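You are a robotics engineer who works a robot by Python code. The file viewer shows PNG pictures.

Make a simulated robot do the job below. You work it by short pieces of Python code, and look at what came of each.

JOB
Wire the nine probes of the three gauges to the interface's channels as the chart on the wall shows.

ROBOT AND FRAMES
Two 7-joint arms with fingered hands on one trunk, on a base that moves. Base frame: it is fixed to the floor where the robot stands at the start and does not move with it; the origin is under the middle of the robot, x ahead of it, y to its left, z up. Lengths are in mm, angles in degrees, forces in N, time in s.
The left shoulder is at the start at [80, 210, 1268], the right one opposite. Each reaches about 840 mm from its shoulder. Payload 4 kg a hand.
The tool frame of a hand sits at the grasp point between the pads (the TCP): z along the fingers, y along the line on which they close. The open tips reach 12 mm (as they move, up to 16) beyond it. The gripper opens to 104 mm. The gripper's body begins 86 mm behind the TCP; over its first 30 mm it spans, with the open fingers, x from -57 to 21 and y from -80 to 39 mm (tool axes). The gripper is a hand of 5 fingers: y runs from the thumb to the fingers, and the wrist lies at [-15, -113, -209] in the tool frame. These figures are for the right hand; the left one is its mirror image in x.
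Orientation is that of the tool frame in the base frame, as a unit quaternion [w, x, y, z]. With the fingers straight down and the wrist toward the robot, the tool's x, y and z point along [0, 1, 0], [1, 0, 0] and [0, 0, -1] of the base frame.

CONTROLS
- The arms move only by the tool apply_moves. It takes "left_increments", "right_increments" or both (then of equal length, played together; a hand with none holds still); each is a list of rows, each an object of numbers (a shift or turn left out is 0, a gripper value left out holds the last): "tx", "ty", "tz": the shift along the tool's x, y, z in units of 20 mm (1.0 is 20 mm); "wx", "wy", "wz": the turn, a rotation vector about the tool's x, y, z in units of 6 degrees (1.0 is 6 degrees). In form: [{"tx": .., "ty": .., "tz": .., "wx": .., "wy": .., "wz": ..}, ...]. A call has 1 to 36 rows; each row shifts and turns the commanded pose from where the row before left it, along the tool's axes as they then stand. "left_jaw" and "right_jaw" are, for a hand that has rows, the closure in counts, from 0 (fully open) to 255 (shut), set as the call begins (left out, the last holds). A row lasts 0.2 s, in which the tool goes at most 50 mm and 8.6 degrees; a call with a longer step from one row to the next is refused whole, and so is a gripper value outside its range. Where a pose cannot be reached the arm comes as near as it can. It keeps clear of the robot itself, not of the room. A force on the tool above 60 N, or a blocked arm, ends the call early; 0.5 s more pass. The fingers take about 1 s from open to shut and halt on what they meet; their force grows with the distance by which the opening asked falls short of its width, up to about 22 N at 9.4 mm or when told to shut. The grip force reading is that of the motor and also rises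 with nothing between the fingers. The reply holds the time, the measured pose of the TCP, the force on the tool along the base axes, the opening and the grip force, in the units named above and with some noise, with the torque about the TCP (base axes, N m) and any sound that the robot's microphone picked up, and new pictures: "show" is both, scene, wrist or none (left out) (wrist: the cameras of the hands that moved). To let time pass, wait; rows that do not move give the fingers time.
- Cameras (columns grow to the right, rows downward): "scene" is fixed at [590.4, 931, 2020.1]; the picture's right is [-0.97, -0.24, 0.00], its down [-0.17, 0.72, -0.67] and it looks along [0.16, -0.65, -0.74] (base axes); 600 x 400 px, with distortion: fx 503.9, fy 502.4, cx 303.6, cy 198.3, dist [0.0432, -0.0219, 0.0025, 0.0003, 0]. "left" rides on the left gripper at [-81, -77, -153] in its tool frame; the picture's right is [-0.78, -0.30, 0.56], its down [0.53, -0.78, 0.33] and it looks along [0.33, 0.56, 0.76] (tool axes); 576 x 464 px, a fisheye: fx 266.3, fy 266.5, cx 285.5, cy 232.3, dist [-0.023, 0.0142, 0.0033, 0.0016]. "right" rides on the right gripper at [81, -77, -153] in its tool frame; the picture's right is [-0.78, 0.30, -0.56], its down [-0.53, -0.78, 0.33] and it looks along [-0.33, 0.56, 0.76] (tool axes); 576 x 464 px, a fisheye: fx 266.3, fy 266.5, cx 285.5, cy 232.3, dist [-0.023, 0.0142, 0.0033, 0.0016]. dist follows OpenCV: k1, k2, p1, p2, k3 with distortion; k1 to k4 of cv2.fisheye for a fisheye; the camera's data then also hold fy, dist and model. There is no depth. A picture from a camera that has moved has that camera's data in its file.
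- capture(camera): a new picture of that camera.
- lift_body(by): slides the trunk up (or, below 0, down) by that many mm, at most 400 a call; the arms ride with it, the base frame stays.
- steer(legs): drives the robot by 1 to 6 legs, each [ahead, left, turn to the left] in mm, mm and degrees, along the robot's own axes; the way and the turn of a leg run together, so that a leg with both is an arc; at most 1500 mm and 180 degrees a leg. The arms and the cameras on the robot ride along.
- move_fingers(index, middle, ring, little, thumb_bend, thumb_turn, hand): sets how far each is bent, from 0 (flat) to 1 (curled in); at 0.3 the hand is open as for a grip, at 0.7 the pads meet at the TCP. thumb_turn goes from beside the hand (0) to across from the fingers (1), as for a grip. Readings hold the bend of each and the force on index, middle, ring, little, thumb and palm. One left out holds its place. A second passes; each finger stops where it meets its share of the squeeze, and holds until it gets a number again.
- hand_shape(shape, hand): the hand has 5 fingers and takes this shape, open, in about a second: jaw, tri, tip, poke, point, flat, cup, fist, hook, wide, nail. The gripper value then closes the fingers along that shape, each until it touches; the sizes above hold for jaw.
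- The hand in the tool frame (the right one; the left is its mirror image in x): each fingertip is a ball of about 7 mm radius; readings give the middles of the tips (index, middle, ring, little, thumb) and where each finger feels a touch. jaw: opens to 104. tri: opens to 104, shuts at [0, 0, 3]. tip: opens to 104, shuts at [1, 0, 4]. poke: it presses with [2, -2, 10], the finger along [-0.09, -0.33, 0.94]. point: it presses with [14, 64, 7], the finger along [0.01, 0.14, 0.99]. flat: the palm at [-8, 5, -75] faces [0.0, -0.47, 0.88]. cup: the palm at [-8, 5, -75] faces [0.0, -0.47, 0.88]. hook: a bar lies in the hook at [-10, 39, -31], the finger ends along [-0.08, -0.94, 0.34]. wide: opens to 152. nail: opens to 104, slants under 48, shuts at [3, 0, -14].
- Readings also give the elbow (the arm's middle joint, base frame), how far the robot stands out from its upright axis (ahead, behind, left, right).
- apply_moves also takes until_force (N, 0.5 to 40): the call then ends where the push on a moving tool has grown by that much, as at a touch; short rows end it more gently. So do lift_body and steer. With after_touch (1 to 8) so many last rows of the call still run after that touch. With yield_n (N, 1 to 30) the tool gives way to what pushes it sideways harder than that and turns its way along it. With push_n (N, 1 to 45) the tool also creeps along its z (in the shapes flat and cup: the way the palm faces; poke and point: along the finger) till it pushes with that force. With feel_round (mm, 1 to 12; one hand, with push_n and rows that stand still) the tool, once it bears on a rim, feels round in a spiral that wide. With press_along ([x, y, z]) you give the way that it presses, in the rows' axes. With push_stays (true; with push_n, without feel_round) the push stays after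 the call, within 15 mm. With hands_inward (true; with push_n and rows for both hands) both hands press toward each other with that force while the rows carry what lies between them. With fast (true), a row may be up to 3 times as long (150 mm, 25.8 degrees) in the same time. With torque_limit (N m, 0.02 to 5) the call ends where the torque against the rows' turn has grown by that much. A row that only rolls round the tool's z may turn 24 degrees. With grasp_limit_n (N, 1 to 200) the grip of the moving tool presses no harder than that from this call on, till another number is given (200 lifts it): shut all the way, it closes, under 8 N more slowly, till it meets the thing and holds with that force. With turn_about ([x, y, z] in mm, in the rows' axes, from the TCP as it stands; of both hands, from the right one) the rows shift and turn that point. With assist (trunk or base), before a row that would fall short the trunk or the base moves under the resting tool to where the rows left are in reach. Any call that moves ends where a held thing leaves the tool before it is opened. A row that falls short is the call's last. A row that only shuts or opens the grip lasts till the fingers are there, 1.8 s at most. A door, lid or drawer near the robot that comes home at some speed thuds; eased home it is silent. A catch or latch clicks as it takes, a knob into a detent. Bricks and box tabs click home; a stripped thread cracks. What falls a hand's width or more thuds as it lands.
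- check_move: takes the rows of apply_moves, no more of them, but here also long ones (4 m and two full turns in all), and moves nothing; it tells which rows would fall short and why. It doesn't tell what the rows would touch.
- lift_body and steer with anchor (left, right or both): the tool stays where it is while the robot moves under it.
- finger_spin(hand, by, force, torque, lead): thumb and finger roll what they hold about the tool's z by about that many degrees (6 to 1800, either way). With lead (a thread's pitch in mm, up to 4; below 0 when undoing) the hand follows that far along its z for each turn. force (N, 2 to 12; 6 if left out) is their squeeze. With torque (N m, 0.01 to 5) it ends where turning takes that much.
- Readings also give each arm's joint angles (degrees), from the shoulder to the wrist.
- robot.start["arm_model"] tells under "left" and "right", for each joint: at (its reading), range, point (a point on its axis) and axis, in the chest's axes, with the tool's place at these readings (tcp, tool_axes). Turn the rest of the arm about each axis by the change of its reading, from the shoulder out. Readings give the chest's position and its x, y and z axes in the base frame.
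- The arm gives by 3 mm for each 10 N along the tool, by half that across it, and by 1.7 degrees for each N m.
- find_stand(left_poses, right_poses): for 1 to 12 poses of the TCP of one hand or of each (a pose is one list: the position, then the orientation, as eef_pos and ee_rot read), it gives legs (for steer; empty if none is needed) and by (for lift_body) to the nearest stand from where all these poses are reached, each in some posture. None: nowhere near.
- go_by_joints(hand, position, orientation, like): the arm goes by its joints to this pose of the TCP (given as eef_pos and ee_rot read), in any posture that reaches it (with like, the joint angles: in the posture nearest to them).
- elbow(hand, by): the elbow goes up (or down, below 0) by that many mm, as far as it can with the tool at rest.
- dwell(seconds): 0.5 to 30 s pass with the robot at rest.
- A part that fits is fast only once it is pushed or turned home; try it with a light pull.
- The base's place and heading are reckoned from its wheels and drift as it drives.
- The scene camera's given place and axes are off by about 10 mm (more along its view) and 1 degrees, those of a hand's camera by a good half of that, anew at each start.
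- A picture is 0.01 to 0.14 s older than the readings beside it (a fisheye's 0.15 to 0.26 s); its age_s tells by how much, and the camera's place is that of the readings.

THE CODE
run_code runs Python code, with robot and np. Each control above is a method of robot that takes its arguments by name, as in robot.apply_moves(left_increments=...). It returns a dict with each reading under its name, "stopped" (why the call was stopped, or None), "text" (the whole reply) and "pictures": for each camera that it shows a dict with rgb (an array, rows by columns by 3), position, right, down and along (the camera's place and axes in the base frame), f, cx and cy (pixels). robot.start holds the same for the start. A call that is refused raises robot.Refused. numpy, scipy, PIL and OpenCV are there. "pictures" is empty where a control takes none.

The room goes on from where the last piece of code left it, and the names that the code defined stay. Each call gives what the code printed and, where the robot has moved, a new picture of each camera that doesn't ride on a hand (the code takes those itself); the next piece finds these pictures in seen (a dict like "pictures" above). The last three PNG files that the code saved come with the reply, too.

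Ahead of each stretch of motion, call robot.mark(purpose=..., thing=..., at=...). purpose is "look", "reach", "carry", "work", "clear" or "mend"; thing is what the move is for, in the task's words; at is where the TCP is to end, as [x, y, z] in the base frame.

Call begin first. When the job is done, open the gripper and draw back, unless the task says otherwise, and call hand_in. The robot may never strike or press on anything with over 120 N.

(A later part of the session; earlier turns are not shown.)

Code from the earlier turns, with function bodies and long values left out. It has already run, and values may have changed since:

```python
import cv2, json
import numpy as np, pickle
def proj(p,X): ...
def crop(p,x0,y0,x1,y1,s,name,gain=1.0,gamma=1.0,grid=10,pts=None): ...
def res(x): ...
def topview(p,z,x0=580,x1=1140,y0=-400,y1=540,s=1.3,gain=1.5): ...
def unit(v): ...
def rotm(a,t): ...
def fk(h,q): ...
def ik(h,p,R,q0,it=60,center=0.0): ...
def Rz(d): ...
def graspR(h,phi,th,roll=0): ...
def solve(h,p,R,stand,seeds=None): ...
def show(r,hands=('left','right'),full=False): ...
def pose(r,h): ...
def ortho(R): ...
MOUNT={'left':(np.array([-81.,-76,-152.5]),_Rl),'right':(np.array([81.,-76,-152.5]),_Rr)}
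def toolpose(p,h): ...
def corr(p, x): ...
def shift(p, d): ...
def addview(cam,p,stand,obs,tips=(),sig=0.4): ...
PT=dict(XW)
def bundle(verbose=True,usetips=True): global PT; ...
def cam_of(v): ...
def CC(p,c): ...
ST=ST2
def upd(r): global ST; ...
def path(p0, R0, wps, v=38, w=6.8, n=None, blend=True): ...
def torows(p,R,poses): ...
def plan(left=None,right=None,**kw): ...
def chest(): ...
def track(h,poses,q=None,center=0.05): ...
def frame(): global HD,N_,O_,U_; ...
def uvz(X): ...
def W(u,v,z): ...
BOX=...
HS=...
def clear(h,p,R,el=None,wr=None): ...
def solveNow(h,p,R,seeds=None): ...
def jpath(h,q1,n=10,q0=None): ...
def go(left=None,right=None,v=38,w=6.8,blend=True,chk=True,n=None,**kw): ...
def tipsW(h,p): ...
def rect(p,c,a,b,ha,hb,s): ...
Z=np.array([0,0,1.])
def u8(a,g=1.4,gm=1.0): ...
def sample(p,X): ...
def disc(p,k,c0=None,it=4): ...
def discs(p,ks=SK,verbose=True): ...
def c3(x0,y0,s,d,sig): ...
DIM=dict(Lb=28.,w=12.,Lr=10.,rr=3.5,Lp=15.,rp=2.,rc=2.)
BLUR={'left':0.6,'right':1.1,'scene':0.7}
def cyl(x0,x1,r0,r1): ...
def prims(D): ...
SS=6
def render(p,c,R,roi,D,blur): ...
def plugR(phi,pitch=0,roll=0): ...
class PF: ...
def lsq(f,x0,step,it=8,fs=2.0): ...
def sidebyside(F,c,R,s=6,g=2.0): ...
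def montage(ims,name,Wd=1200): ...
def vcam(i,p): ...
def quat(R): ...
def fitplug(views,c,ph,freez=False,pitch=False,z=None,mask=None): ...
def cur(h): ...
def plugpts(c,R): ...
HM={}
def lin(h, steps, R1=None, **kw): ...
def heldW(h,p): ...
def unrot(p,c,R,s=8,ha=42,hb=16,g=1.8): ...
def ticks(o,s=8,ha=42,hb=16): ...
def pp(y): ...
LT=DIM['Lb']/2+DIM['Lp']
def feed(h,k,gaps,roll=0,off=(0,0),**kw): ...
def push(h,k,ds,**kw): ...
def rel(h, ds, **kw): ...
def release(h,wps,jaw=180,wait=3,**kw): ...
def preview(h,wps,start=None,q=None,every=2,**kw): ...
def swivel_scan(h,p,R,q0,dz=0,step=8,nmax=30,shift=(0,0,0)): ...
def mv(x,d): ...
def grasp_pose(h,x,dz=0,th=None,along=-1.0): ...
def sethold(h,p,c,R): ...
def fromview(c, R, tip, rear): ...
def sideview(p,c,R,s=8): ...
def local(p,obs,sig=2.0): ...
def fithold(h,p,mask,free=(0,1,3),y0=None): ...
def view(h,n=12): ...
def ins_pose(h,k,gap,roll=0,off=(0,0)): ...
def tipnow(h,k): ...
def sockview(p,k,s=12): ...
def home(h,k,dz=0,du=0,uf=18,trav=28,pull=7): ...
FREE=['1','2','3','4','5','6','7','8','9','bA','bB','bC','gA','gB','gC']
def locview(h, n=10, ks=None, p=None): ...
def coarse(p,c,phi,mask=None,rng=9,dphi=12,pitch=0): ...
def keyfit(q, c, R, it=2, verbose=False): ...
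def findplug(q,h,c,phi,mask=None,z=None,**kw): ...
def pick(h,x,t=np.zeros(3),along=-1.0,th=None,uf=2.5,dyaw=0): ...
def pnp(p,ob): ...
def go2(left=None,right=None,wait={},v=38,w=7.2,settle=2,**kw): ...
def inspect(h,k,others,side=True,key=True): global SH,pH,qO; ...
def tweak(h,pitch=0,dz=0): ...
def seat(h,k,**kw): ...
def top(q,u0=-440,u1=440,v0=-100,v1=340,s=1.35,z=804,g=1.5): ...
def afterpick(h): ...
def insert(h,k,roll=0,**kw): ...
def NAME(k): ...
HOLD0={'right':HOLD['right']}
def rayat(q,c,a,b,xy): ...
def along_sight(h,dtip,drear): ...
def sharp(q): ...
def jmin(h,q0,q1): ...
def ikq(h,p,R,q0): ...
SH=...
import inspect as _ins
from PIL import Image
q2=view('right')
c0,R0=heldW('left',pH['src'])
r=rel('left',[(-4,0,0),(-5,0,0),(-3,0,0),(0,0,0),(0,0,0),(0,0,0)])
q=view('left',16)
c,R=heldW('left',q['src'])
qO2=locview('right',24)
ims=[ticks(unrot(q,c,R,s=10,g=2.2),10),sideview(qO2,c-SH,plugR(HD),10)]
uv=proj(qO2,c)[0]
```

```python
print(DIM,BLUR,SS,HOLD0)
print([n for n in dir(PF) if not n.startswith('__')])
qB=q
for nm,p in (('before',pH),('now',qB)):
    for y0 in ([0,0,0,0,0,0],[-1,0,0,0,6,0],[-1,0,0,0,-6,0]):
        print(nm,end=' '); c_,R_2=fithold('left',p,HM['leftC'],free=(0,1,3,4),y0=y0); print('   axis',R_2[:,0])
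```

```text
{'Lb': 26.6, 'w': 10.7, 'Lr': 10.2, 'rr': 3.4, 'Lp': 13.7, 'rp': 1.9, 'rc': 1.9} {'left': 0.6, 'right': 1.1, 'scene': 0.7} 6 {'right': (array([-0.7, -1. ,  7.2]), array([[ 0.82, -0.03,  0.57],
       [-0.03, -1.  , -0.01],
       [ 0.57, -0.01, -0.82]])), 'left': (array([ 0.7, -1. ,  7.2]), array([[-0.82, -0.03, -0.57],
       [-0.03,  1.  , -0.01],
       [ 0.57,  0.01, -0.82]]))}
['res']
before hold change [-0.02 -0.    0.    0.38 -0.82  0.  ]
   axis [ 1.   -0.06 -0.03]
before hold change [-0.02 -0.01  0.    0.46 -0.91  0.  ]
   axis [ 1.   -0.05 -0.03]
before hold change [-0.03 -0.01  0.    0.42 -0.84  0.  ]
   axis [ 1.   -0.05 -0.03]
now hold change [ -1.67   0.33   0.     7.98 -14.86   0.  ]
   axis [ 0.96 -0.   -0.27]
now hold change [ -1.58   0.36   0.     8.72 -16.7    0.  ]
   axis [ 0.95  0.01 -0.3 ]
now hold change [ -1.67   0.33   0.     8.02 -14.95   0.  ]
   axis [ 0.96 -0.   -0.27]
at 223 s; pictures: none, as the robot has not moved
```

```python
print({k:uvz(PT[k])[0].round(1) for k in PT}); print(BOX)
print([ (j['range']) for j in robot.start['arm_model']['right']['joints']] if 'joints' in robot.start['arm_model']['right'] else robot.start['arm_model']['right'])
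```

```text
{'1': array([ 176.3,   -0.1, 1029.2]), '2': array([ 132.1,   -0.1, 1029.2]), '3': array([  88.1,   -0.1, 1029.2]), '4': array([  43.8,   -0.1, 1029.3]), '5': array([  -0.2,   -0. , 1029.2]), '6': array([ -44.2,   -0. , 1029.3]), '7': array([ -88.4,   -0.1, 1029.2]), '8': array([-132.4,    0. , 1029.3]), '9': array([-176.5,   -0. , 1029.2]), 'bA': array([222.6,   0.1, 841.9]), 'bB': array([180.4,  -0. , 841.9]), 'bC': array([138.1,   0.1, 842. ]), 'gA': array([ 42.3,   0.1, 841.8]), 'gB': array([  0.2,   0. , 841.9]), 'gC': array([-41.9,   0.1, 841.9]), 'oA': array([-138. ,    0.1,  841.9]), 'oB': array([-180. ,   -0.1,  841.9]), 'oC': array([-222.1,   -0. ,  842. ]), 'tBL': array([428.6, -95.2, 796. ]), 'tFR': array([-429.1,  327.1,  797.9]), 'tFL': array([427.4, 330.5, 797.9]), 'L1a': array([210.1,  46.8, 807.5]), 'L1b': array([234.3,  82.9, 805.9]), 'L2a': array([312.6, 142.4, 804.3]), 'L2b': array([353.9, 144.8, 802.6]), 'M1a': array([243.3, 196.6, 806.3]), 'M1b': array([242. , 240.7, 805.7]), 'M2a': array([101.1, 162.8, 806.5]), 'M2b': array([ 98.5, 206.1, 806.9]), 'M3a': array([ 38.4,  48.9, 807.4]), 'M3b': array([ 72.5,  67.5, 805.4]), 'M4a': array([ 22.5, 246.8, 805.3]), 'M4b': array([-19.1, 262. , 805.6]), 'M5a': array([-123.5,  247.3,  807.9]), 'M5b': array([-162.1,  222. ,  804. ]), 'R1a': array([-211.3,  104.9,  805. ]), 'R1b': array([-189.6,  148.1,  805.6]), 'R2a': array([-272.3,  243.7,  805.3]), 'R2b': array([-311.8,  249.9,  807.1]), 'cDC': array([  36.1,  -97.2, 1174.7])}
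{'iface': ([-232, -110, 995], [232, 0, 1085]), 'gauges': ([-255, -100, 790], [255, 0, 873]), 'dials': ([-240, -100, 790], [240, -28, 908]), 'table': ([-440, -110, 760], [430, 335, 800]), 'wall': ([-900, -400, 0], [900, -95, 2500]), 'rwall': ([-900, -400, 0], [-543, 900, 2500]), 'switch': ([-560, 255, 1090], [-528, 350, 1185]), 'door': ([-900, 500, 0], [-520, 1500, 2200])}
{'at': [-49.47, 91.85, 34.33, 93.07, -67.63, -115.43, -28.19], 'range': [[-107.0, 107.0], [-66.0, 124.0], [-147.0, 147.0], [2.0, 147.0], [-164.0, 164.0], [-115.0, 115.0], [-172.0, 172.0]], 'point': [[76.3, -211.8, 70.0], [76.5, -211.7, 0.0], [134.9, -143.3, 3.2], [263.1, 24.0, -6.0], [285.6, -31.8, 71.4], [361.8, -119.1, 239.3], [404.2, -119.0, 183.6]], 'axis': [[0.0028, 0.0013, -1.0], [0.7601, -0.6498, 0.0012], [0.6494, 0.7596, 0.035], [0.6411, -0.5221, -0.5625], [0.3737, -0.4279, 0.823], [-0.376, -0.881, -0.2873], [0.6053, 0.0013, -0.796]], 'slides': [False, False, False, False, False, False, False], 'tcp': [476.2, -103.8, 30.6], 'tool_axes': [[0.0, 1.0, 0.0016], [1.0, 0.0, 0.0044], [0.0044, 0.0016, -1.0]]}
at 223 s; pictures: none, as the robot has not moved
```

```python
def spheres(h,p,R,el=None,wr=None):
    S=HS.copy()
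    if h=='left': S[:,0]*=-1
    X=p+S[:,:3]@R.T; rad=S[:,3]
    if el is not None:
        t=np.linspace(0,1,6)[:,None]; X=np.r_[X,el+(wr-el)*t]; rad=np.r_[rad,58,55,50,48,48,50]
    return X,rad
def gap2(A,B): return (np.linalg.norm(A[0][:,None]-B[0][None],axis=2)-A[1][:,None]-B[1][None]).min()
def armnow(h):
    C,Rc=chest(); P_=fk(h,np.array(ST[h+'_joint angles']))[2]@Rc.T+C; return spheres(h,*cur(h),P_[3],P_[5])
def camfor(h,p,R,like):
    d=dict(like); Rc_=R@MOUNT[h][1]; d['position']=p+R@MOUNT[h][0]; d['right'],d['down'],d['along']=Rc_.T; return d
print(HS)
LS=armnow('left'); tip=PT['bB']-N_*20; own=unit(qB['position']-tip); q0=np.array(ST['right_joint angles']); p0,R0_=cur('right'); out=[]
import itertools
for phi,th,roll in itertools.product((110,130,150,170),(0,18,35),(0,-20,-40)):
    R=graspR('right',phi,th,roll)
    for u,v,z in itertools.product((0,50,90),(70,110,150),(875,)):
        p=W(u,v,z); cam=camfor('right',p,R,qO2['src']); d=cam['position']-tip; s=np.sqrt(1-(unit(d)@own)**2)*266/np.linalg.norm(d)
        ang=np.degrees(np.arctan2(-d@U_,-d@N_)); uv=proj(cam,tip)[0]
        if ang<55 or s<0.5 or clear('right',p,R)[0]<15 or np.linalg.norm(uv-[285,232])>235 or (uv[0]>255 and uv[1]>190): continue
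        T=track('right',path(p0,R0_,[(p,R)]),q0); q,e,el,wr=T[-1]
        out.append((round(s,2),phi,th,roll,u,v,z,round(ang),uv.round().tolist(),round(max(t[1] for t in T),1),q.round().tolist(),clear('right',p,R,el,wr),round(gap2(LS,spheres('right',p,R,el,wr)))))
for o in sorted(out,reverse=True)[:40]: print(o)
```

```text
[[   0.   18.    4.    8.]
 [   6.   31.  -33.    9.]
 [   5.   30.  -80.   13.]
 [ -10.   26.  -36.    9.]
 [ -30.   20.  -38.    9.]
 [ -46.   10.  -48.    9.]
 [ -20.   20.  -85.   20.]
 [ -42.   10.  -90.   16.]
 [   0.  -28.  -25.   10.]
 [   0.  -40.  -55.   13.]
 [   0.  -40.  -85.   20.]
 [ -15.  -30. -110.   36.]
 [ -15.  -55. -135.   40.]
 [ -15.  -80. -168.   45.]
 [ -15. -113. -209.   52.]
 [  85.  -83. -162.   24.]
 [  50.  -70. -150.   14.]]
(np.float64(0.6), 150, 0, -40, 0, 70, 875, 58, [239.0, 215.0], np.float64(0.0), [-103.0, -29.0, 76.0, 84.0, -68.0, 44.0, 86.0], (49, 'gauges', 5), 93)
(np.float64(0.59), 130, 18, -40, 0, 70, 875, 57, [222.0, 218.0], np.float64(0.0), [-102.0, -33.0, 68.0, 84.0, -54.0, 34.0, 91.0], (39, 'gauges', 5), 106)
(np.float64(0.59), 110, 35, -40, 0, 70, 875, 55, [202.0, 235.0], np.float64(0.0), [-102.0, -37.0, 58.0, 83.0, -15.0, 27.0, 71.0], (36, 'gauges', 5), 117)
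(np.float64(0.57), 130, 35, -40, 0, 70, 875, 65, [248.0, 238.0], np.float64(0.0), [-40.0, 17.0, 66.0, 68.0, 66.0, -94.0, -78.0], (20, 'gauges', 5), 113)
(np.float64(0.54), 150, 0, -20, 0, 70, 875, 57, [268.0, 176.0], np.float64(0.0), [-57.0, 10.0, 62.0, 93.0, 45.0, -80.0, -74.0], (35, 'iface', 7), 81)
(np.float64(0.52), 130, 18, -20, 0, 70, 875, 58, [238.0, 177.0], np.float64(0.0), [-62.0, 9.0, 70.0, 92.0, 48.0, -77.0, -57.0], (36, 'gauges', 5), 92)
(np.float64(0.51), 110, 35, -20, 0, 70, 875, 59, [207.0, 201.0], np.float64(0.0), [-77.0, -5.0, 73.0, 91.0, 66.0, -57.0, -38.0], (31, 'gauges', 5), 95)
at 223 s; pictures: none, as the robot has not moved
```

```python
Rl=graspR('right',112,35,-30); pl=W(10,78,882)
qq=preview('right',[(pl,Rl)],every=1)
X,rad=spheres('right',pl,Rl); print((uvz(X)[:,2]-rad).round()); print(uvz(X).round())
```

```text
[-161.  209.  946.] [-41. -62.  35. 134.  40. -28.  37.] 0.0 [ 310. -221. 1144.] (111, 'door', 17)
[-143.  195.  939.] [-44. -58.  35. 131.  43. -27.  31.] 0.0 [ 325. -226. 1124.] (108, 'door', 17)
[-122.  179.  931.] [-49. -54.  35. 127.  46. -24.  24.] 0.0 [ 347. -237. 1105.] (100, 'door', 17)
[-101.  163.  924.] [-56. -50.  37. 122.  51. -21.  17.] 0.0 [ 374. -250. 1090.] (90, 'door', 17)
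[-80. 147. 916.] [-64. -48.  39. 117.  59. -17.   9.] 0.0 [ 406. -266. 1079.] (78, 'door', 17)
[-59. 131. 908.] [-76. -47.  43. 111.  70. -12.  -2.] 0.0 [ 446. -287. 1076.] (62, 'door', 17)
[-38. 115. 900.] [-82. -43.  48. 105.  91. -14. -26.] 0.0 [ 473. -283. 1061.] (73, 'door', 17)
[-17.  99. 892.] [-81. -32.  54.  99.  95. -26. -41.] 0.0 [ 479. -237. 1023.] (70, 'gauges', 5)
[  1.  85. 886.] [-80. -22.  60.  93.  93. -37. -49.] 0.0 [ 490. -190.  996.] (51, 'gauges', 5)
[ 10.  78. 882.] [-78. -15.  65.  89.  88. -45. -53.] 0.0 [ 498. -153.  982.] (42, 'gauges', 5)
every row is in reach
[880. 915. 943. 907. 895. 889. 922. 914. 876. 888. 902. 902. 903. 909. 914. 974. 964.]
[[  20.   64.  888.]
 [   3.   61.  924.]
 [ -31.   65.  956.]
 [ -10.   55.  916.]
 [ -26.   46.  904.]
 [ -46.   44.  898.]
 [ -53.   57.  942.]
 [ -73.   50.  930.]
 [ -19.  101.  886.]
 [ -45.  113.  901.]
 [ -66.  115.  922.]
 [ -88.  100.  938.]
 [-116.  121.  943.]
 [-150.  142.  954.]
 [-192.  171.  966.]
 [ -89.  209.  998.]
 [ -96.  175.  978.]]
at 223 s; pictures: scene
```

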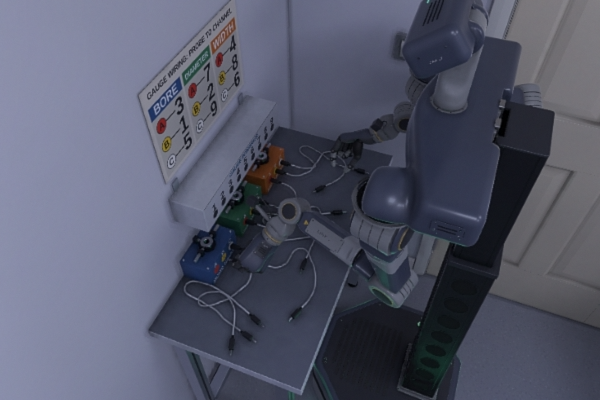

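```python
Rl=graspR('right',118,35,-30); pl=W(35,72,882)
qq=preview('right',[(pl,Rl)],every=20)
X,rad=spheres('right',pl,Rl); print(gap2(LS,(X,rad)))
robot.mark(purpose='look',thing='height of the held pin before BORE socket B',at=pl.tolist())
r=go2(right=[(pl,Rl)],settle=3)
qO2=locview('right',24); c,R=heldW('left',qB['src'])
uv=proj(qO2,c)[0]; crop(qO2,uv[0]-35,uv[1]-35,uv[0]+45,uv[1]+30,12,'c.png',gain=2.0,gamma=0.8,pts=proj(qO2,np.array([c+R[:,0]*LT-SH,c-SH,c-SH-R[:,0]*23.5,PT['bB']])))
montage([sideview(qO2,c-SH,plugR(HD),10)],'a.png')
Image.fromarray(u8(qO2['rgb'],1.5,0.8)).resize((1152,928),Image.LANCZOS).save('b.png')
```

```text
[-161.  209.  946.] [-41. -62.  35. 134.  40. -28.  38.] 0.0 [ 310. -221. 1145.] (111, 'door', 17)
[ 35.  72. 882.] [-76.   3.  77.  85.  72. -65. -57.] 0.0 [529. -62. 970.] (32, 'gauges', 5)
every row is in reach
80.49373421971815
t 227.3 stopped None
right pos [924.3, 93.4, 882.8] F [0.3, 0.2, -0.9] w 28.9 gf 0.0 ff [0.0, 0.1, 0.1, 0.0, 0.0, 0.0] q [-44.9, 0.5, 44.0, 85.2, 74.5, -62.6, -56.2] elb [528.5, -74.5, 969.1]
    [] rows 13
   err right [1.04 0.62 0.16] [-0.14 -0.04 -0.03]
right ['1', '2', '3', '4', '5', '6', 'bA', 'bB'] local shift n,u,z [1.64 0.22 0.32] res [-0.1   0.09 -0.06  0.04 -0.01  0.01 -0.02 -0.02  0.03  0.03  0.04 -0.11 -0.01 -0.07  0.26  0.08]
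at 227 s; pictures: scene, c.png, a.png, b.png
```

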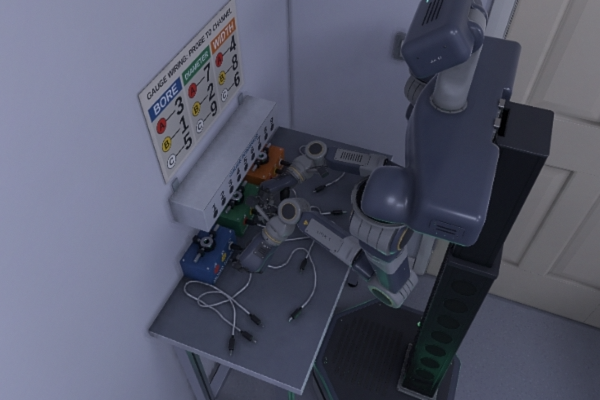

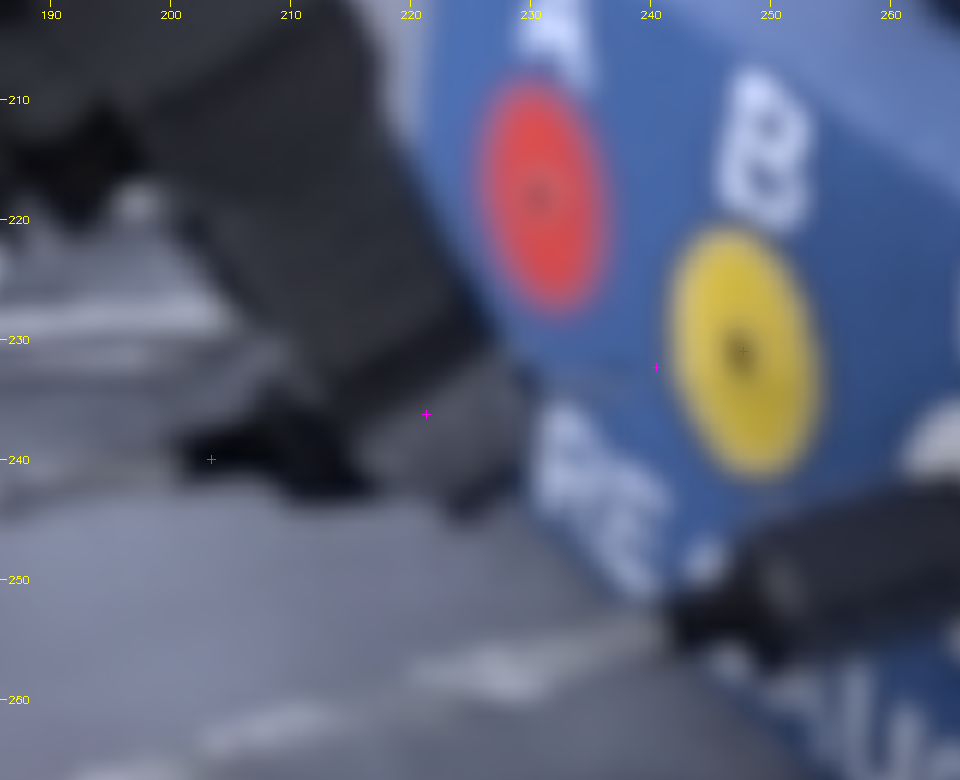

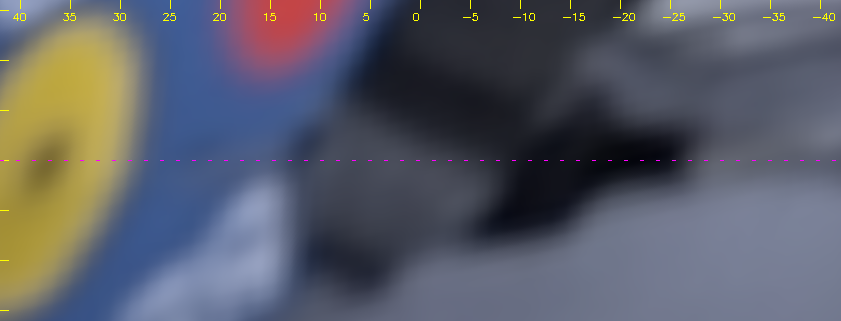

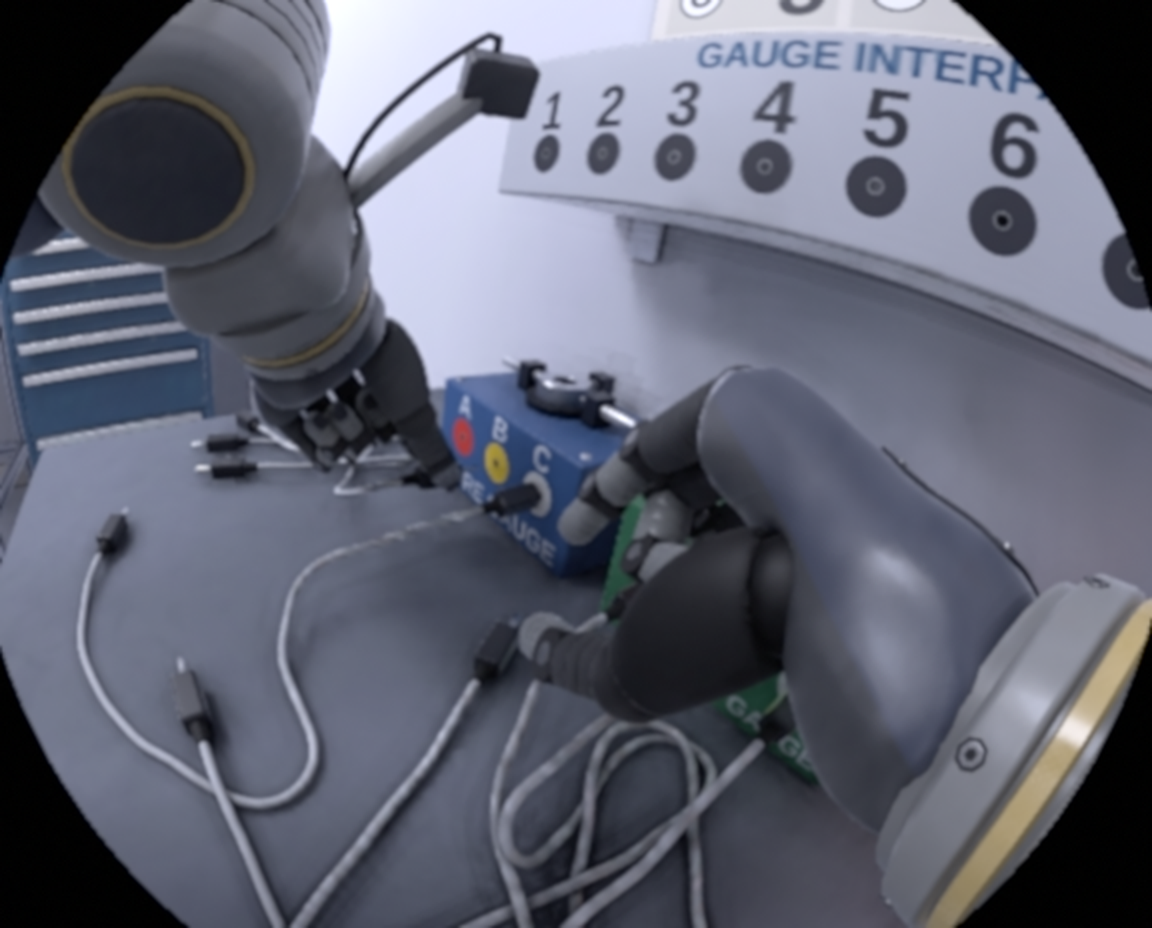

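```python
qO2=locview('right',48)
I=rect(qO2,c-SH,-N_,-Z,42,20,10)
ch=(I[...,0]/(I[...,2]+1)); a=np.clip((ch-0.3)/0.7,0,1); im1=ticks(np.repeat((a*255).astype(np.uint8)[...,None],3,2).copy(),10)
im2=ticks(u8(I,3.2,1.0),10)
qB=view('left',32)
im3=ticks(unrot(qB,c,R,s=10,g=3.5,hb=20),10)
montage([im1,im2,im3],'a.png')
```

```text
right ['1', '2', '3', '4', '5', '6', 'bA', 'bB'] local shift n,u,z [1.64 0.22 0.32] res [-0.1   0.09 -0.06  0.04 -0.01  0.01 -0.02 -0.03  0.03  0.04  0.04 -0.11 -0.02 -0.06  0.25  0.08]
at 227 s; pictures: a.png
```

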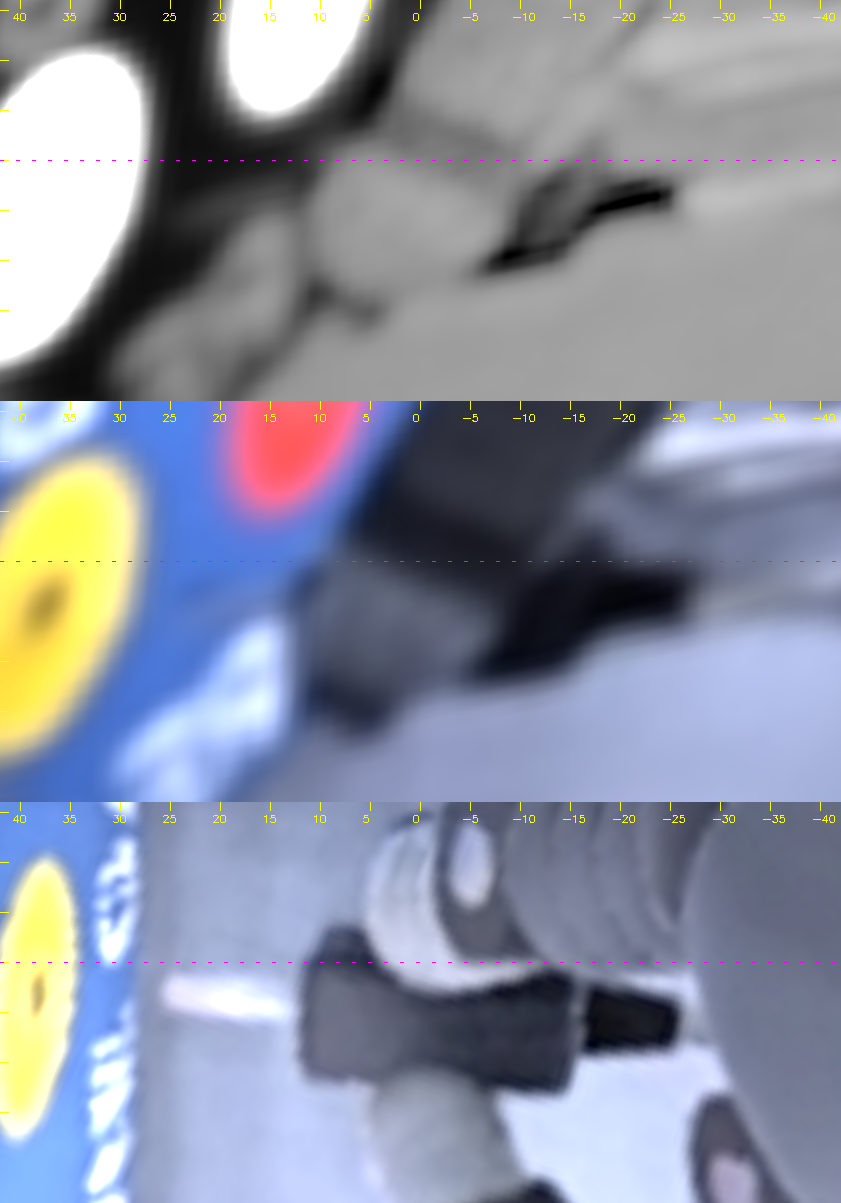

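```python
for k in ('left_width','left_grasp_force','left_bend','left_finger forces','left_fingertips','left_touch','left_force'): print(k,ST[k])
def fit2(h,views,c,R,free=(0,1,2,3,4),masks=None):
    y=np.zeros(6); st=np.array([.4,.4,.6,1,2,2]); free=list(free)
    for extra,fs in ((0.8,5),(0,2),(0,2)):
        Fs=[(PF(p,cam,c+R@y[:3]-sh,R@plugR(*y[3:]),mask=m,margin=4),sh) for p,cam,sh,m in views]
        def f(z):
            w=y.copy(); w[free]=z; return np.concatenate([F.res(c+R@w[:3]-sh,R@plugR(*w[3:]),extra=extra) for F,sh in Fs])
        y[free]=lsq(f,y[free],st[free],it=10,fs=fs)
    print('fit',y); return c+R@y[:3],R@plugR(*y[3:])
def wire(p,c,R,s=12,half=38,gain=2.5):
    uv=proj(p,c)[0]; x0,y0=uv[0]-half,uv[1]-half*0.7; o=crop(p,x0,y0,uv[0]+half,uv[1]+half*0.7,s,None,gain=gain,gamma=0.9,grid=0).copy()
    a,w=DIM['Lb']/2,DIM['w']/2
    V=np.array([[x,y,z] for x in (-a,a) for y in (-w,w) for z in (-w,w)]+[[a,0,0],[LT,0,0],[-a,0,0],[-23.5,0,0]]); uv=(proj(p,c+V@R.T)-[x0,y0])*s
    for i,j in [(0,1),(0,2),(1,3),(2,3),(4,5),(4,6),(5,7),(6,7),(0,4),(1,5),(2,6),(3,7),(8,9),(10,11)]: cv2.line(o,tuple(np.round(uv[i]).astype(int)),tuple(np.round(uv[j]).astype(int)),(0,255,0),1)
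    return o
c,R=heldW('left',qB['src'])
c1,R1_=fithold('left',qB,HM['leftC'],free=(0,1,3,4)); print(R1_[:,0])
montage([wire(qB,c1,R1_,9,45),wire(qO2,c1-SH,R1_,12,34)],'a.png')
```

```text
left_width 9.1
left_grasp_force 9.6
left_bend [0.69, 1.0, 1.0, 1.0, 0.66, 1.0]
left_finger forces [9.1, 0.0, 0.1, 0.0, 9.0, 0.1]
left_fingertips [[-0.7, 10.0, 3.0], [7.9, -2.2, -59.6], [25.2, -3.7, -66.3], [36.3, -4.7, -70.3], [0.7, -12.9, 2.8]]
left_touch [[-1.2, 5.1, 3.2], None, None, None, [-0.2, -7.5, 3.5]]
left_force [-0.4, 0.5, -0.8]
hold change [-2.51 -0.03  0.   -2.07 -2.96  0.  ]
[ 0.99 -0.16 -0.05]
at 227 s; pictures: a.png
```

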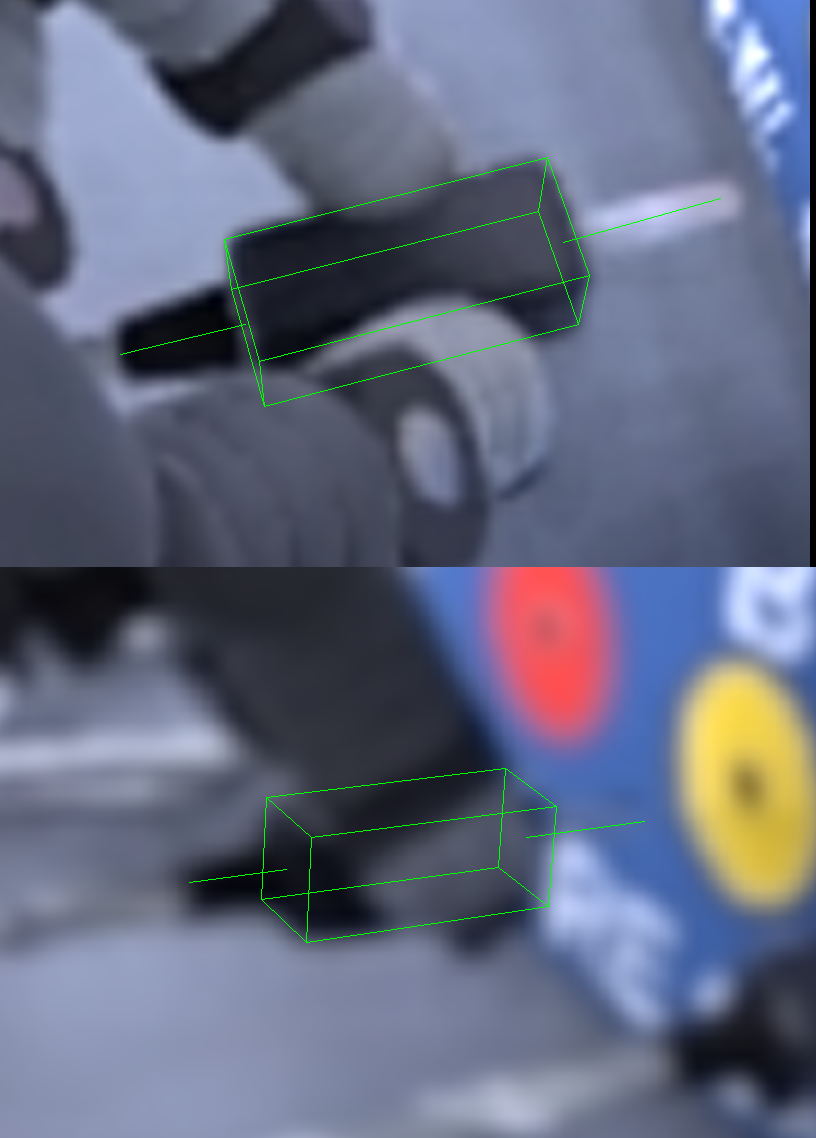

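```python
ob=discs(qB,['bA','bB'],verbose=False); SH=local(qB,ob); pH=qB
sethold('left',qB['src'],c1,R1_); print(tipnow('left','bB'))
robot.mark(purpose='work',thing='push the plug into socket '+NAME('bB'),at=ins_pose('left','bB',-13.7,5)[0].tolist())
r=feed('left','bB',[11,8,5.5,4,4,4,4],roll=5)
q=view('left',16); c,R=heldW('left',q['src']); qO2=locview('right',32)
print(ST['left_fingertips'])
I=rect(qO2,c-SH,-N_,-Z,42,16,10)
ch=(I[...,0]/(I[...,2]+1)); a=np.clip((ch-0.3)/0.7,0,1); im1=ticks(np.repeat((a*255).astype(np.uint8)[...,None],3,2).copy(),10)
montage([ticks(unrot(q,c,R,s=10,g=2.5),10),sideview(qO2,c-SH,plugR(HD),10),im1],'a.png')
```

```text
local shift n,u,z [ 0.38 -0.61 -1.38] res [-0.16 -0.02  0.13  0.01]
hold [ 2.34 -1.13  6.32] [-0.79 -0.01  0.61]
[-0.08 14.48 -0.68]
t 228.8 stopped None
left pos [979.7, 232.8, 847.3] F [0.4, -0.7, -0.5] w 9.7 gf 10.4 ff [8.7, 0.2, 0.0, 0.0, 8.7, 0.1] q [77.5, -15.9, -95.0, 90.9, -59.8, -74.0, 128.0] elb [552.0, 269.7, 979.4]
   tcp [980.4  232.53 846.19] last aim [979.52 233.08 846.86]
   tip (u,gap,z) [-0.56  3.07 -0.68] F n,u,z [ 0.48 -0.65 -0.5 ] []
right ['1', '2', '3', '4', '5', '6', 'bB'] local shift n,u,z [ 0.98 -0.47  0.02] res [-0.06  0.09 -0.05  0.05 -0.02  0.06  0.01 -0.03  0.01 -0.01  0.02 -0.14  0.19  0.09]
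[[-0.7, 10.0, 3.0], [7.9, -2.2, -59.6], [25.2, -3.7, -66.3], [36.3, -4.7, -70.3], [-1.0, -13.0, 2.9]]
at 229 s; pictures: scene, a.png
```

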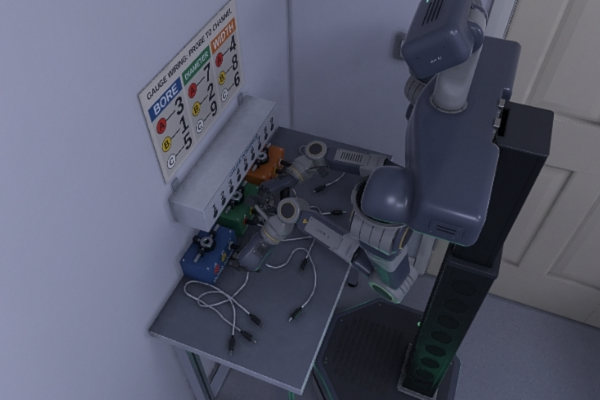

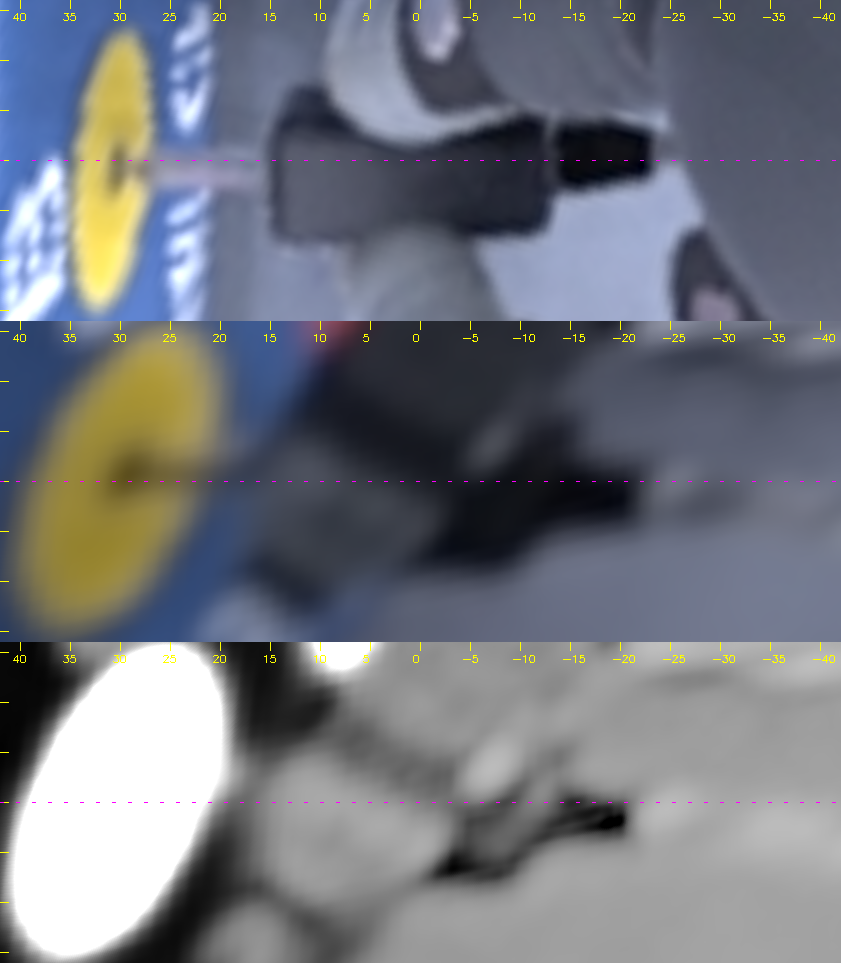

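```python
def finish(h,k,d=8.0,du=0,dz=0,trav=26,**kw):
    n=int(round(d/1.4)); ds=[(d/n,du if i==0 else 0,dz if i==0 else 0) for i in range(n)]
    r=rel(h,ds,until_force=3); g=tipnow(h,k)[1]; print('gap',g); p=view(h,8); ims=[sockview(p,k,10)]
    if g<-2.0:
        ok,im=seat(h,k,trav=trav,pull=8,**kw); ims.append(im)
        if ok and k in FREE: FREE.remove(k)
    else: ok=False; print('NOT IN')
    montage(ims,'a.png'); return ok
ok=finish('left','bB',8.4,du=-0.2)
```

```text
t 230.8 stopped stopped in row 6 (left hand): the force on the tool changed by as much as was asked; the commanded pose now lies on the row's line, as far along as the tool got
left pos [986.6, 234.3, 846.0] F [-2.4, -0.2, -0.9] w 7.6 gf 16.4 ff [15.2, 0.0, 0.0, 0.0, 15.8, 0.1] q [80.9, -17.2, -96.6, 89.9, -60.6, -72.5, 127.0] elb [557.1, 263.5, 982.0]
   F n,u,z [-2.36 -0.49 -0.9 ] tcp [181.41  27.39 847.  ] ["stopped in row 6 (left hand): the force on the tool changed by as much as was asked; the commanded pose now lies on the row's line, as far along as the tool got"]
gap -1.2431911451741753
NOT IN
at 231 s; pictures: scene, a.png
```

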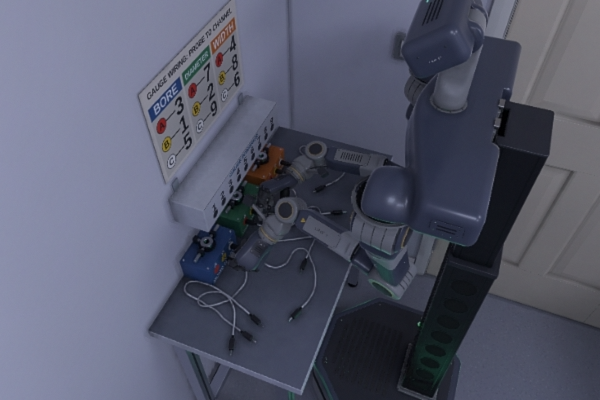

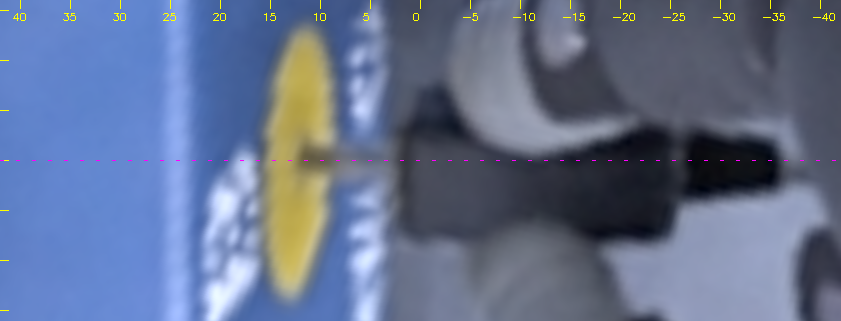

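```python
ok,im=seat('left','bB',trav=26,pull=8)
if ok: FREE.remove('bB')
qO2=locview('right',16)
montage([im,sideview(qO2,PT['bB']-N_*13.3,plugR(HD),10)],'a.png')
```

```text
t 234.7 stopped None
left pos [996.5, 230.7, 848.7] F [10.5, -0.4, 1.3] w 6.8 gf 22.0 ff [20.1, 0.1, 0.0, 0.0, 20.2, 0.0] q [84.4, -19.1, -97.9, 88.6, -62.6, -70.4, 126.4] elb [558.5, 248.7, 987.6]
   F n,u,z [10.47  0.88  1.3 ] tcp [180.54  15.82 847.65] ['heard: snap']
   tip [ -0.98 -12.89   1.06] [9.51, -1.68, 1.07]
SNAP
right ['1', '2', '3', '4', '5', '6'] local shift n,u,z [ 1.2  -1.06 -0.21] res [-0.03  0.17 -0.02  0.1  -0.   -0.01  0.06 -0.04 -0.01  0.01  0.02 -0.11]
at 235 s; pictures: scene, a.png
```

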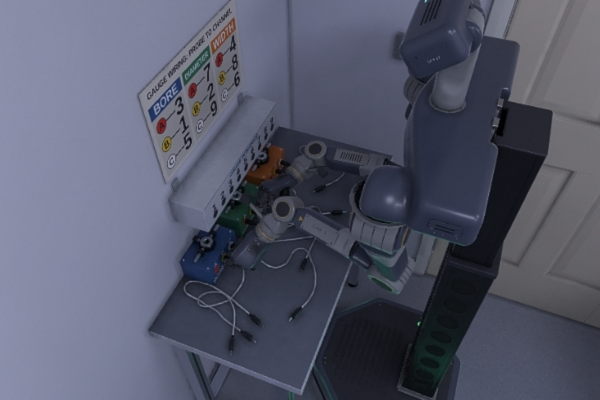

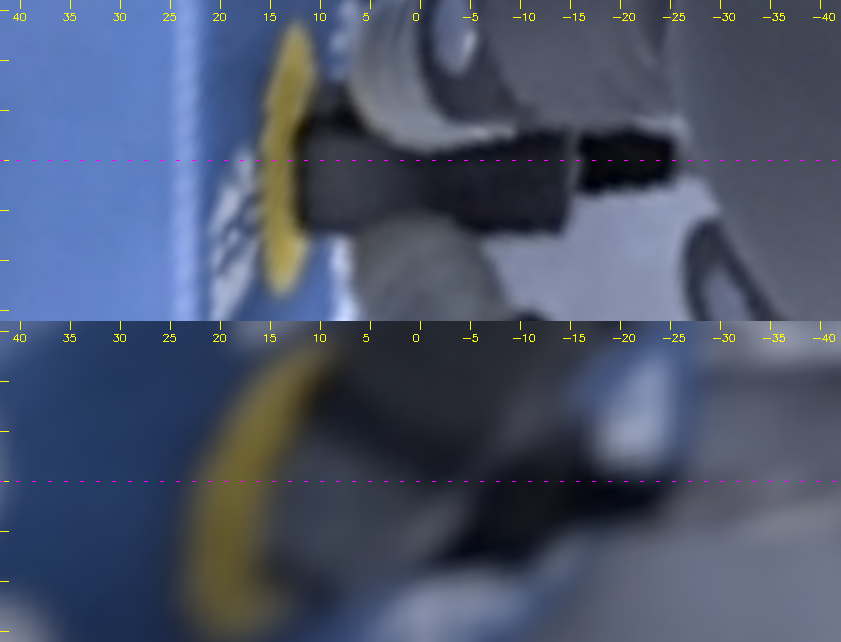

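```python
q=view('left',16)
montage([sockview(q,'bB',10),sockview(q,'bC',10),sockview(q,'bA',10)],'a.png')
Image.fromarray(u8(q['rgb'],1.5,0.8)).resize((1152,928),Image.LANCZOS).save('b.png')
sc=view('scene',12)
Image.fromarray(top(sc,0,450,-100,340,2.0,g=2.2)).save('c.png')
```

```text
at 235 s; pictures: a.png, b.png, c.png
```

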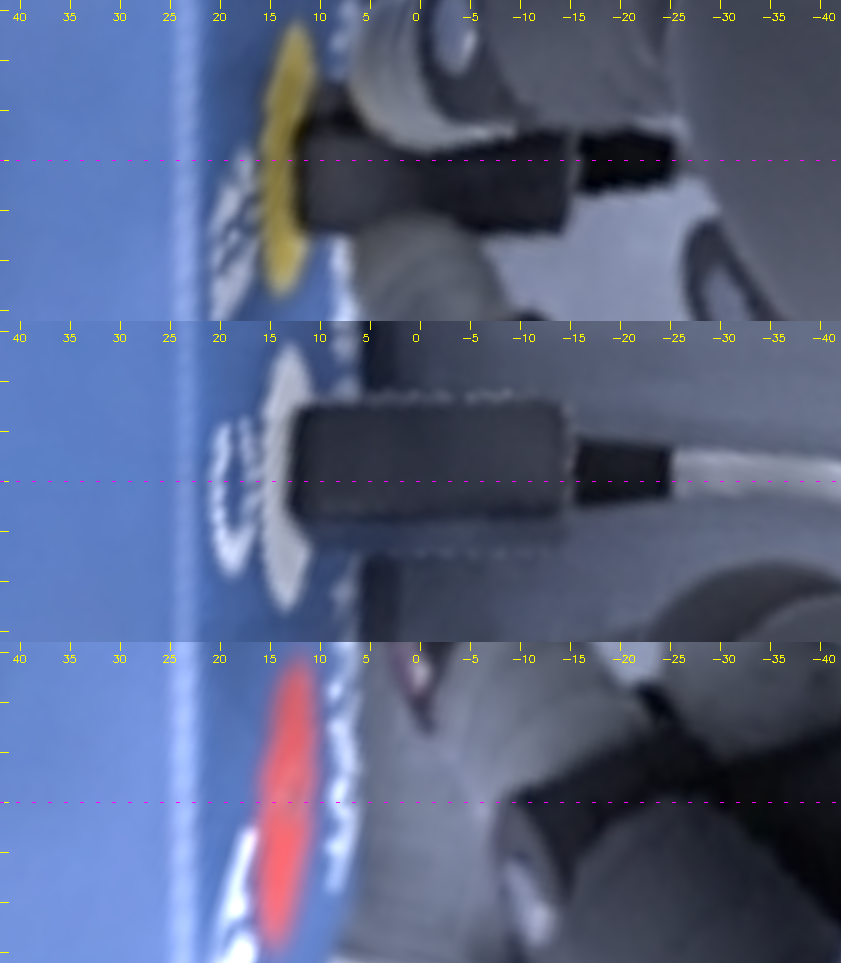

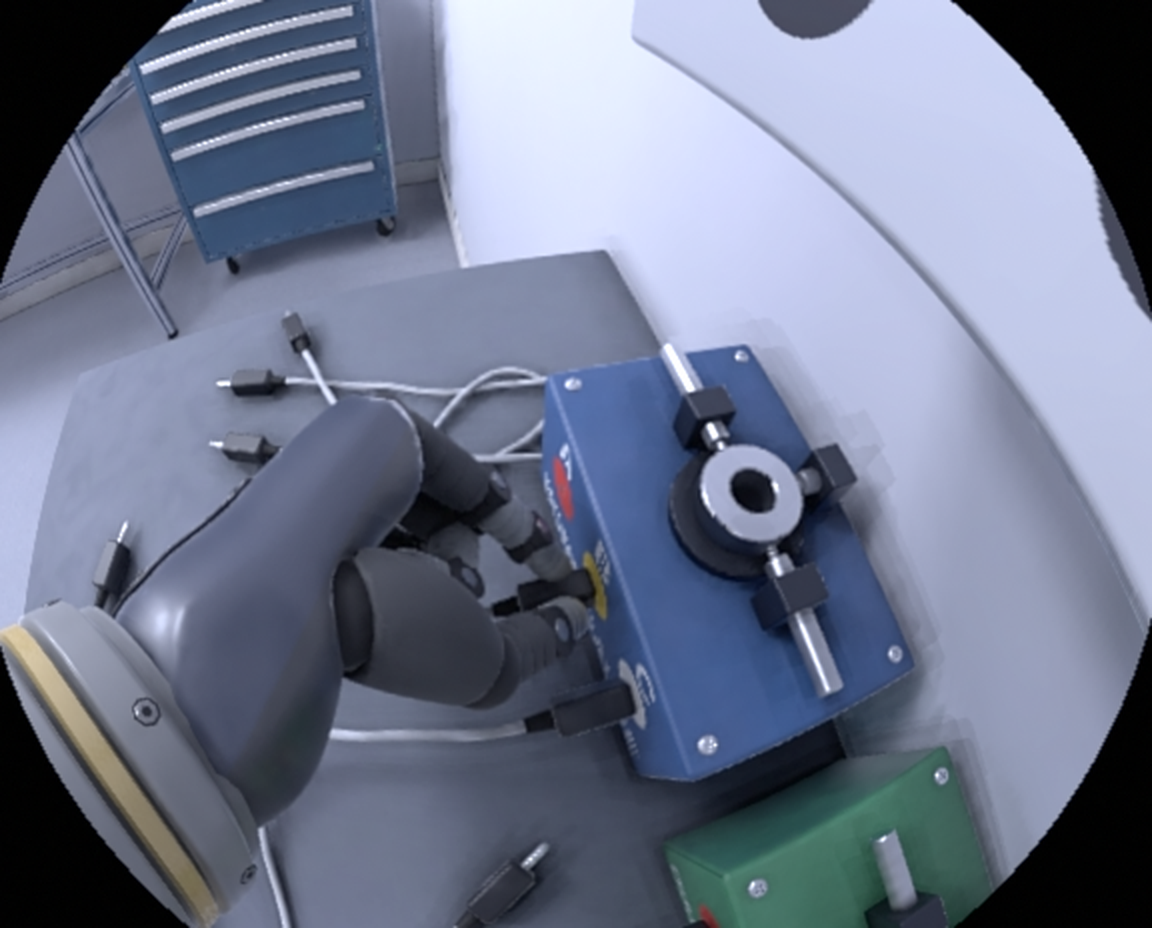

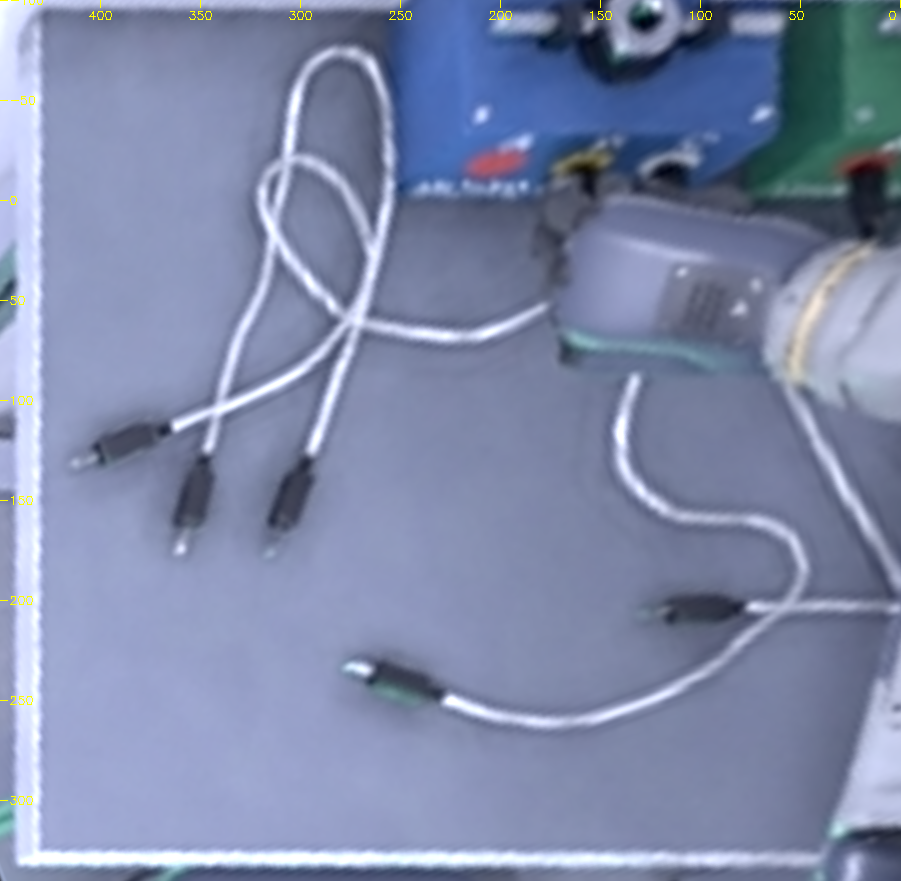

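```python
xL2,im=findplug(sc,'scene',W(304,150,806),153,None)
montage([im],'a.png')
tp,tR=cur('left')
gp,gR=grasp_pose('left',xL2)
print(uvz(gp))
wps=[(tp-N_*12+Z*28,tR),(W(235,90,900),graspR('left',-45,35)),(W(285,140,895),graspR('left',-125,35)),(gp+Z*45,gR)]
qq=preview('left',wps,every=2,w=7.8)
```

```text
span front-rear 37.0
plug [876.58 365.12 806.   163.51] [299.95 150.91 806.  ]
[[298.88 147.51 811.44]]
[180.  23. 866.] [ 82. -23. -93.  92. -65. -70. 122.] 0.0 [549. 229. 994.] (12, 'gauges', 0)
[191.  48. 888.] [ 57. -19. -71. 105. -55. -67. 109.] 0.0 [518. 272. 988.] (36, 'gauges', 0)
[218.  75. 898.] [ 39. -25. -41. 117. -38. -52.  81.] 0.0 [ 473.  276. 1004.] (60, 'gauges', 0)
[238.  93. 900.] [ 27. -26. -18. 121.  -7. -48.  49.] 0.0 [ 459.  293. 1008.] (75, 'gauges', 0)
[251. 107. 900.] [ 18. -23.   3. 121.  24. -54.  19.] 0.0 [ 468.  311. 1001.] (85, 'gauges', 0)
[262. 119. 899.] [ 15. -16.  18. 116.  43. -69.  -4.] 0.0 [499. 319. 987.] (88, 'table', 0)
[272. 128. 898.] [ 14.  -7.  27. 109.  50. -87. -20.] 0.0 [548. 323. 974.] (87, 'table', 0)
[279. 136. 897.] [  15.    4.   30.  100.   49. -103.  -34.] 0.0 [602. 328. 970.] (85, 'table', 0)
[285. 140. 895.] [  59.   12.  -20.   92.   55. -108.  -40.] 0.0 [621. 375. 973.] (84, 'table', 0)
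[289. 143. 891.] [  67.   22.  -38.   82.   63. -110.  -46.] 0.0 [638. 426. 986.] (80, 'table', 0)
[293. 145. 884.] [  66.   31.  -50.   73.   71. -111.  -54.] 0.0 [ 662.  468. 1007.] (73, 'table', 0)
[297. 146. 875.] [  60.   39.  -58.   65.   76. -112.  -63.] 0.0 [ 693.  490. 1029.] (64, 'table', 0)
[298. 147. 864.] [  55.   46.  -69.   58.   82. -111.  -74.] 0.0 [ 728.  505. 1056.] (53, 'table', 0)
[299. 148. 856.] [  50.   49.  -75.   54.   85. -111.  -81.] 0.0 [ 751.  504. 1071.] (42, 'wall', 14)
every row is in reach
at 235 s; pictures: scene, a.png
```

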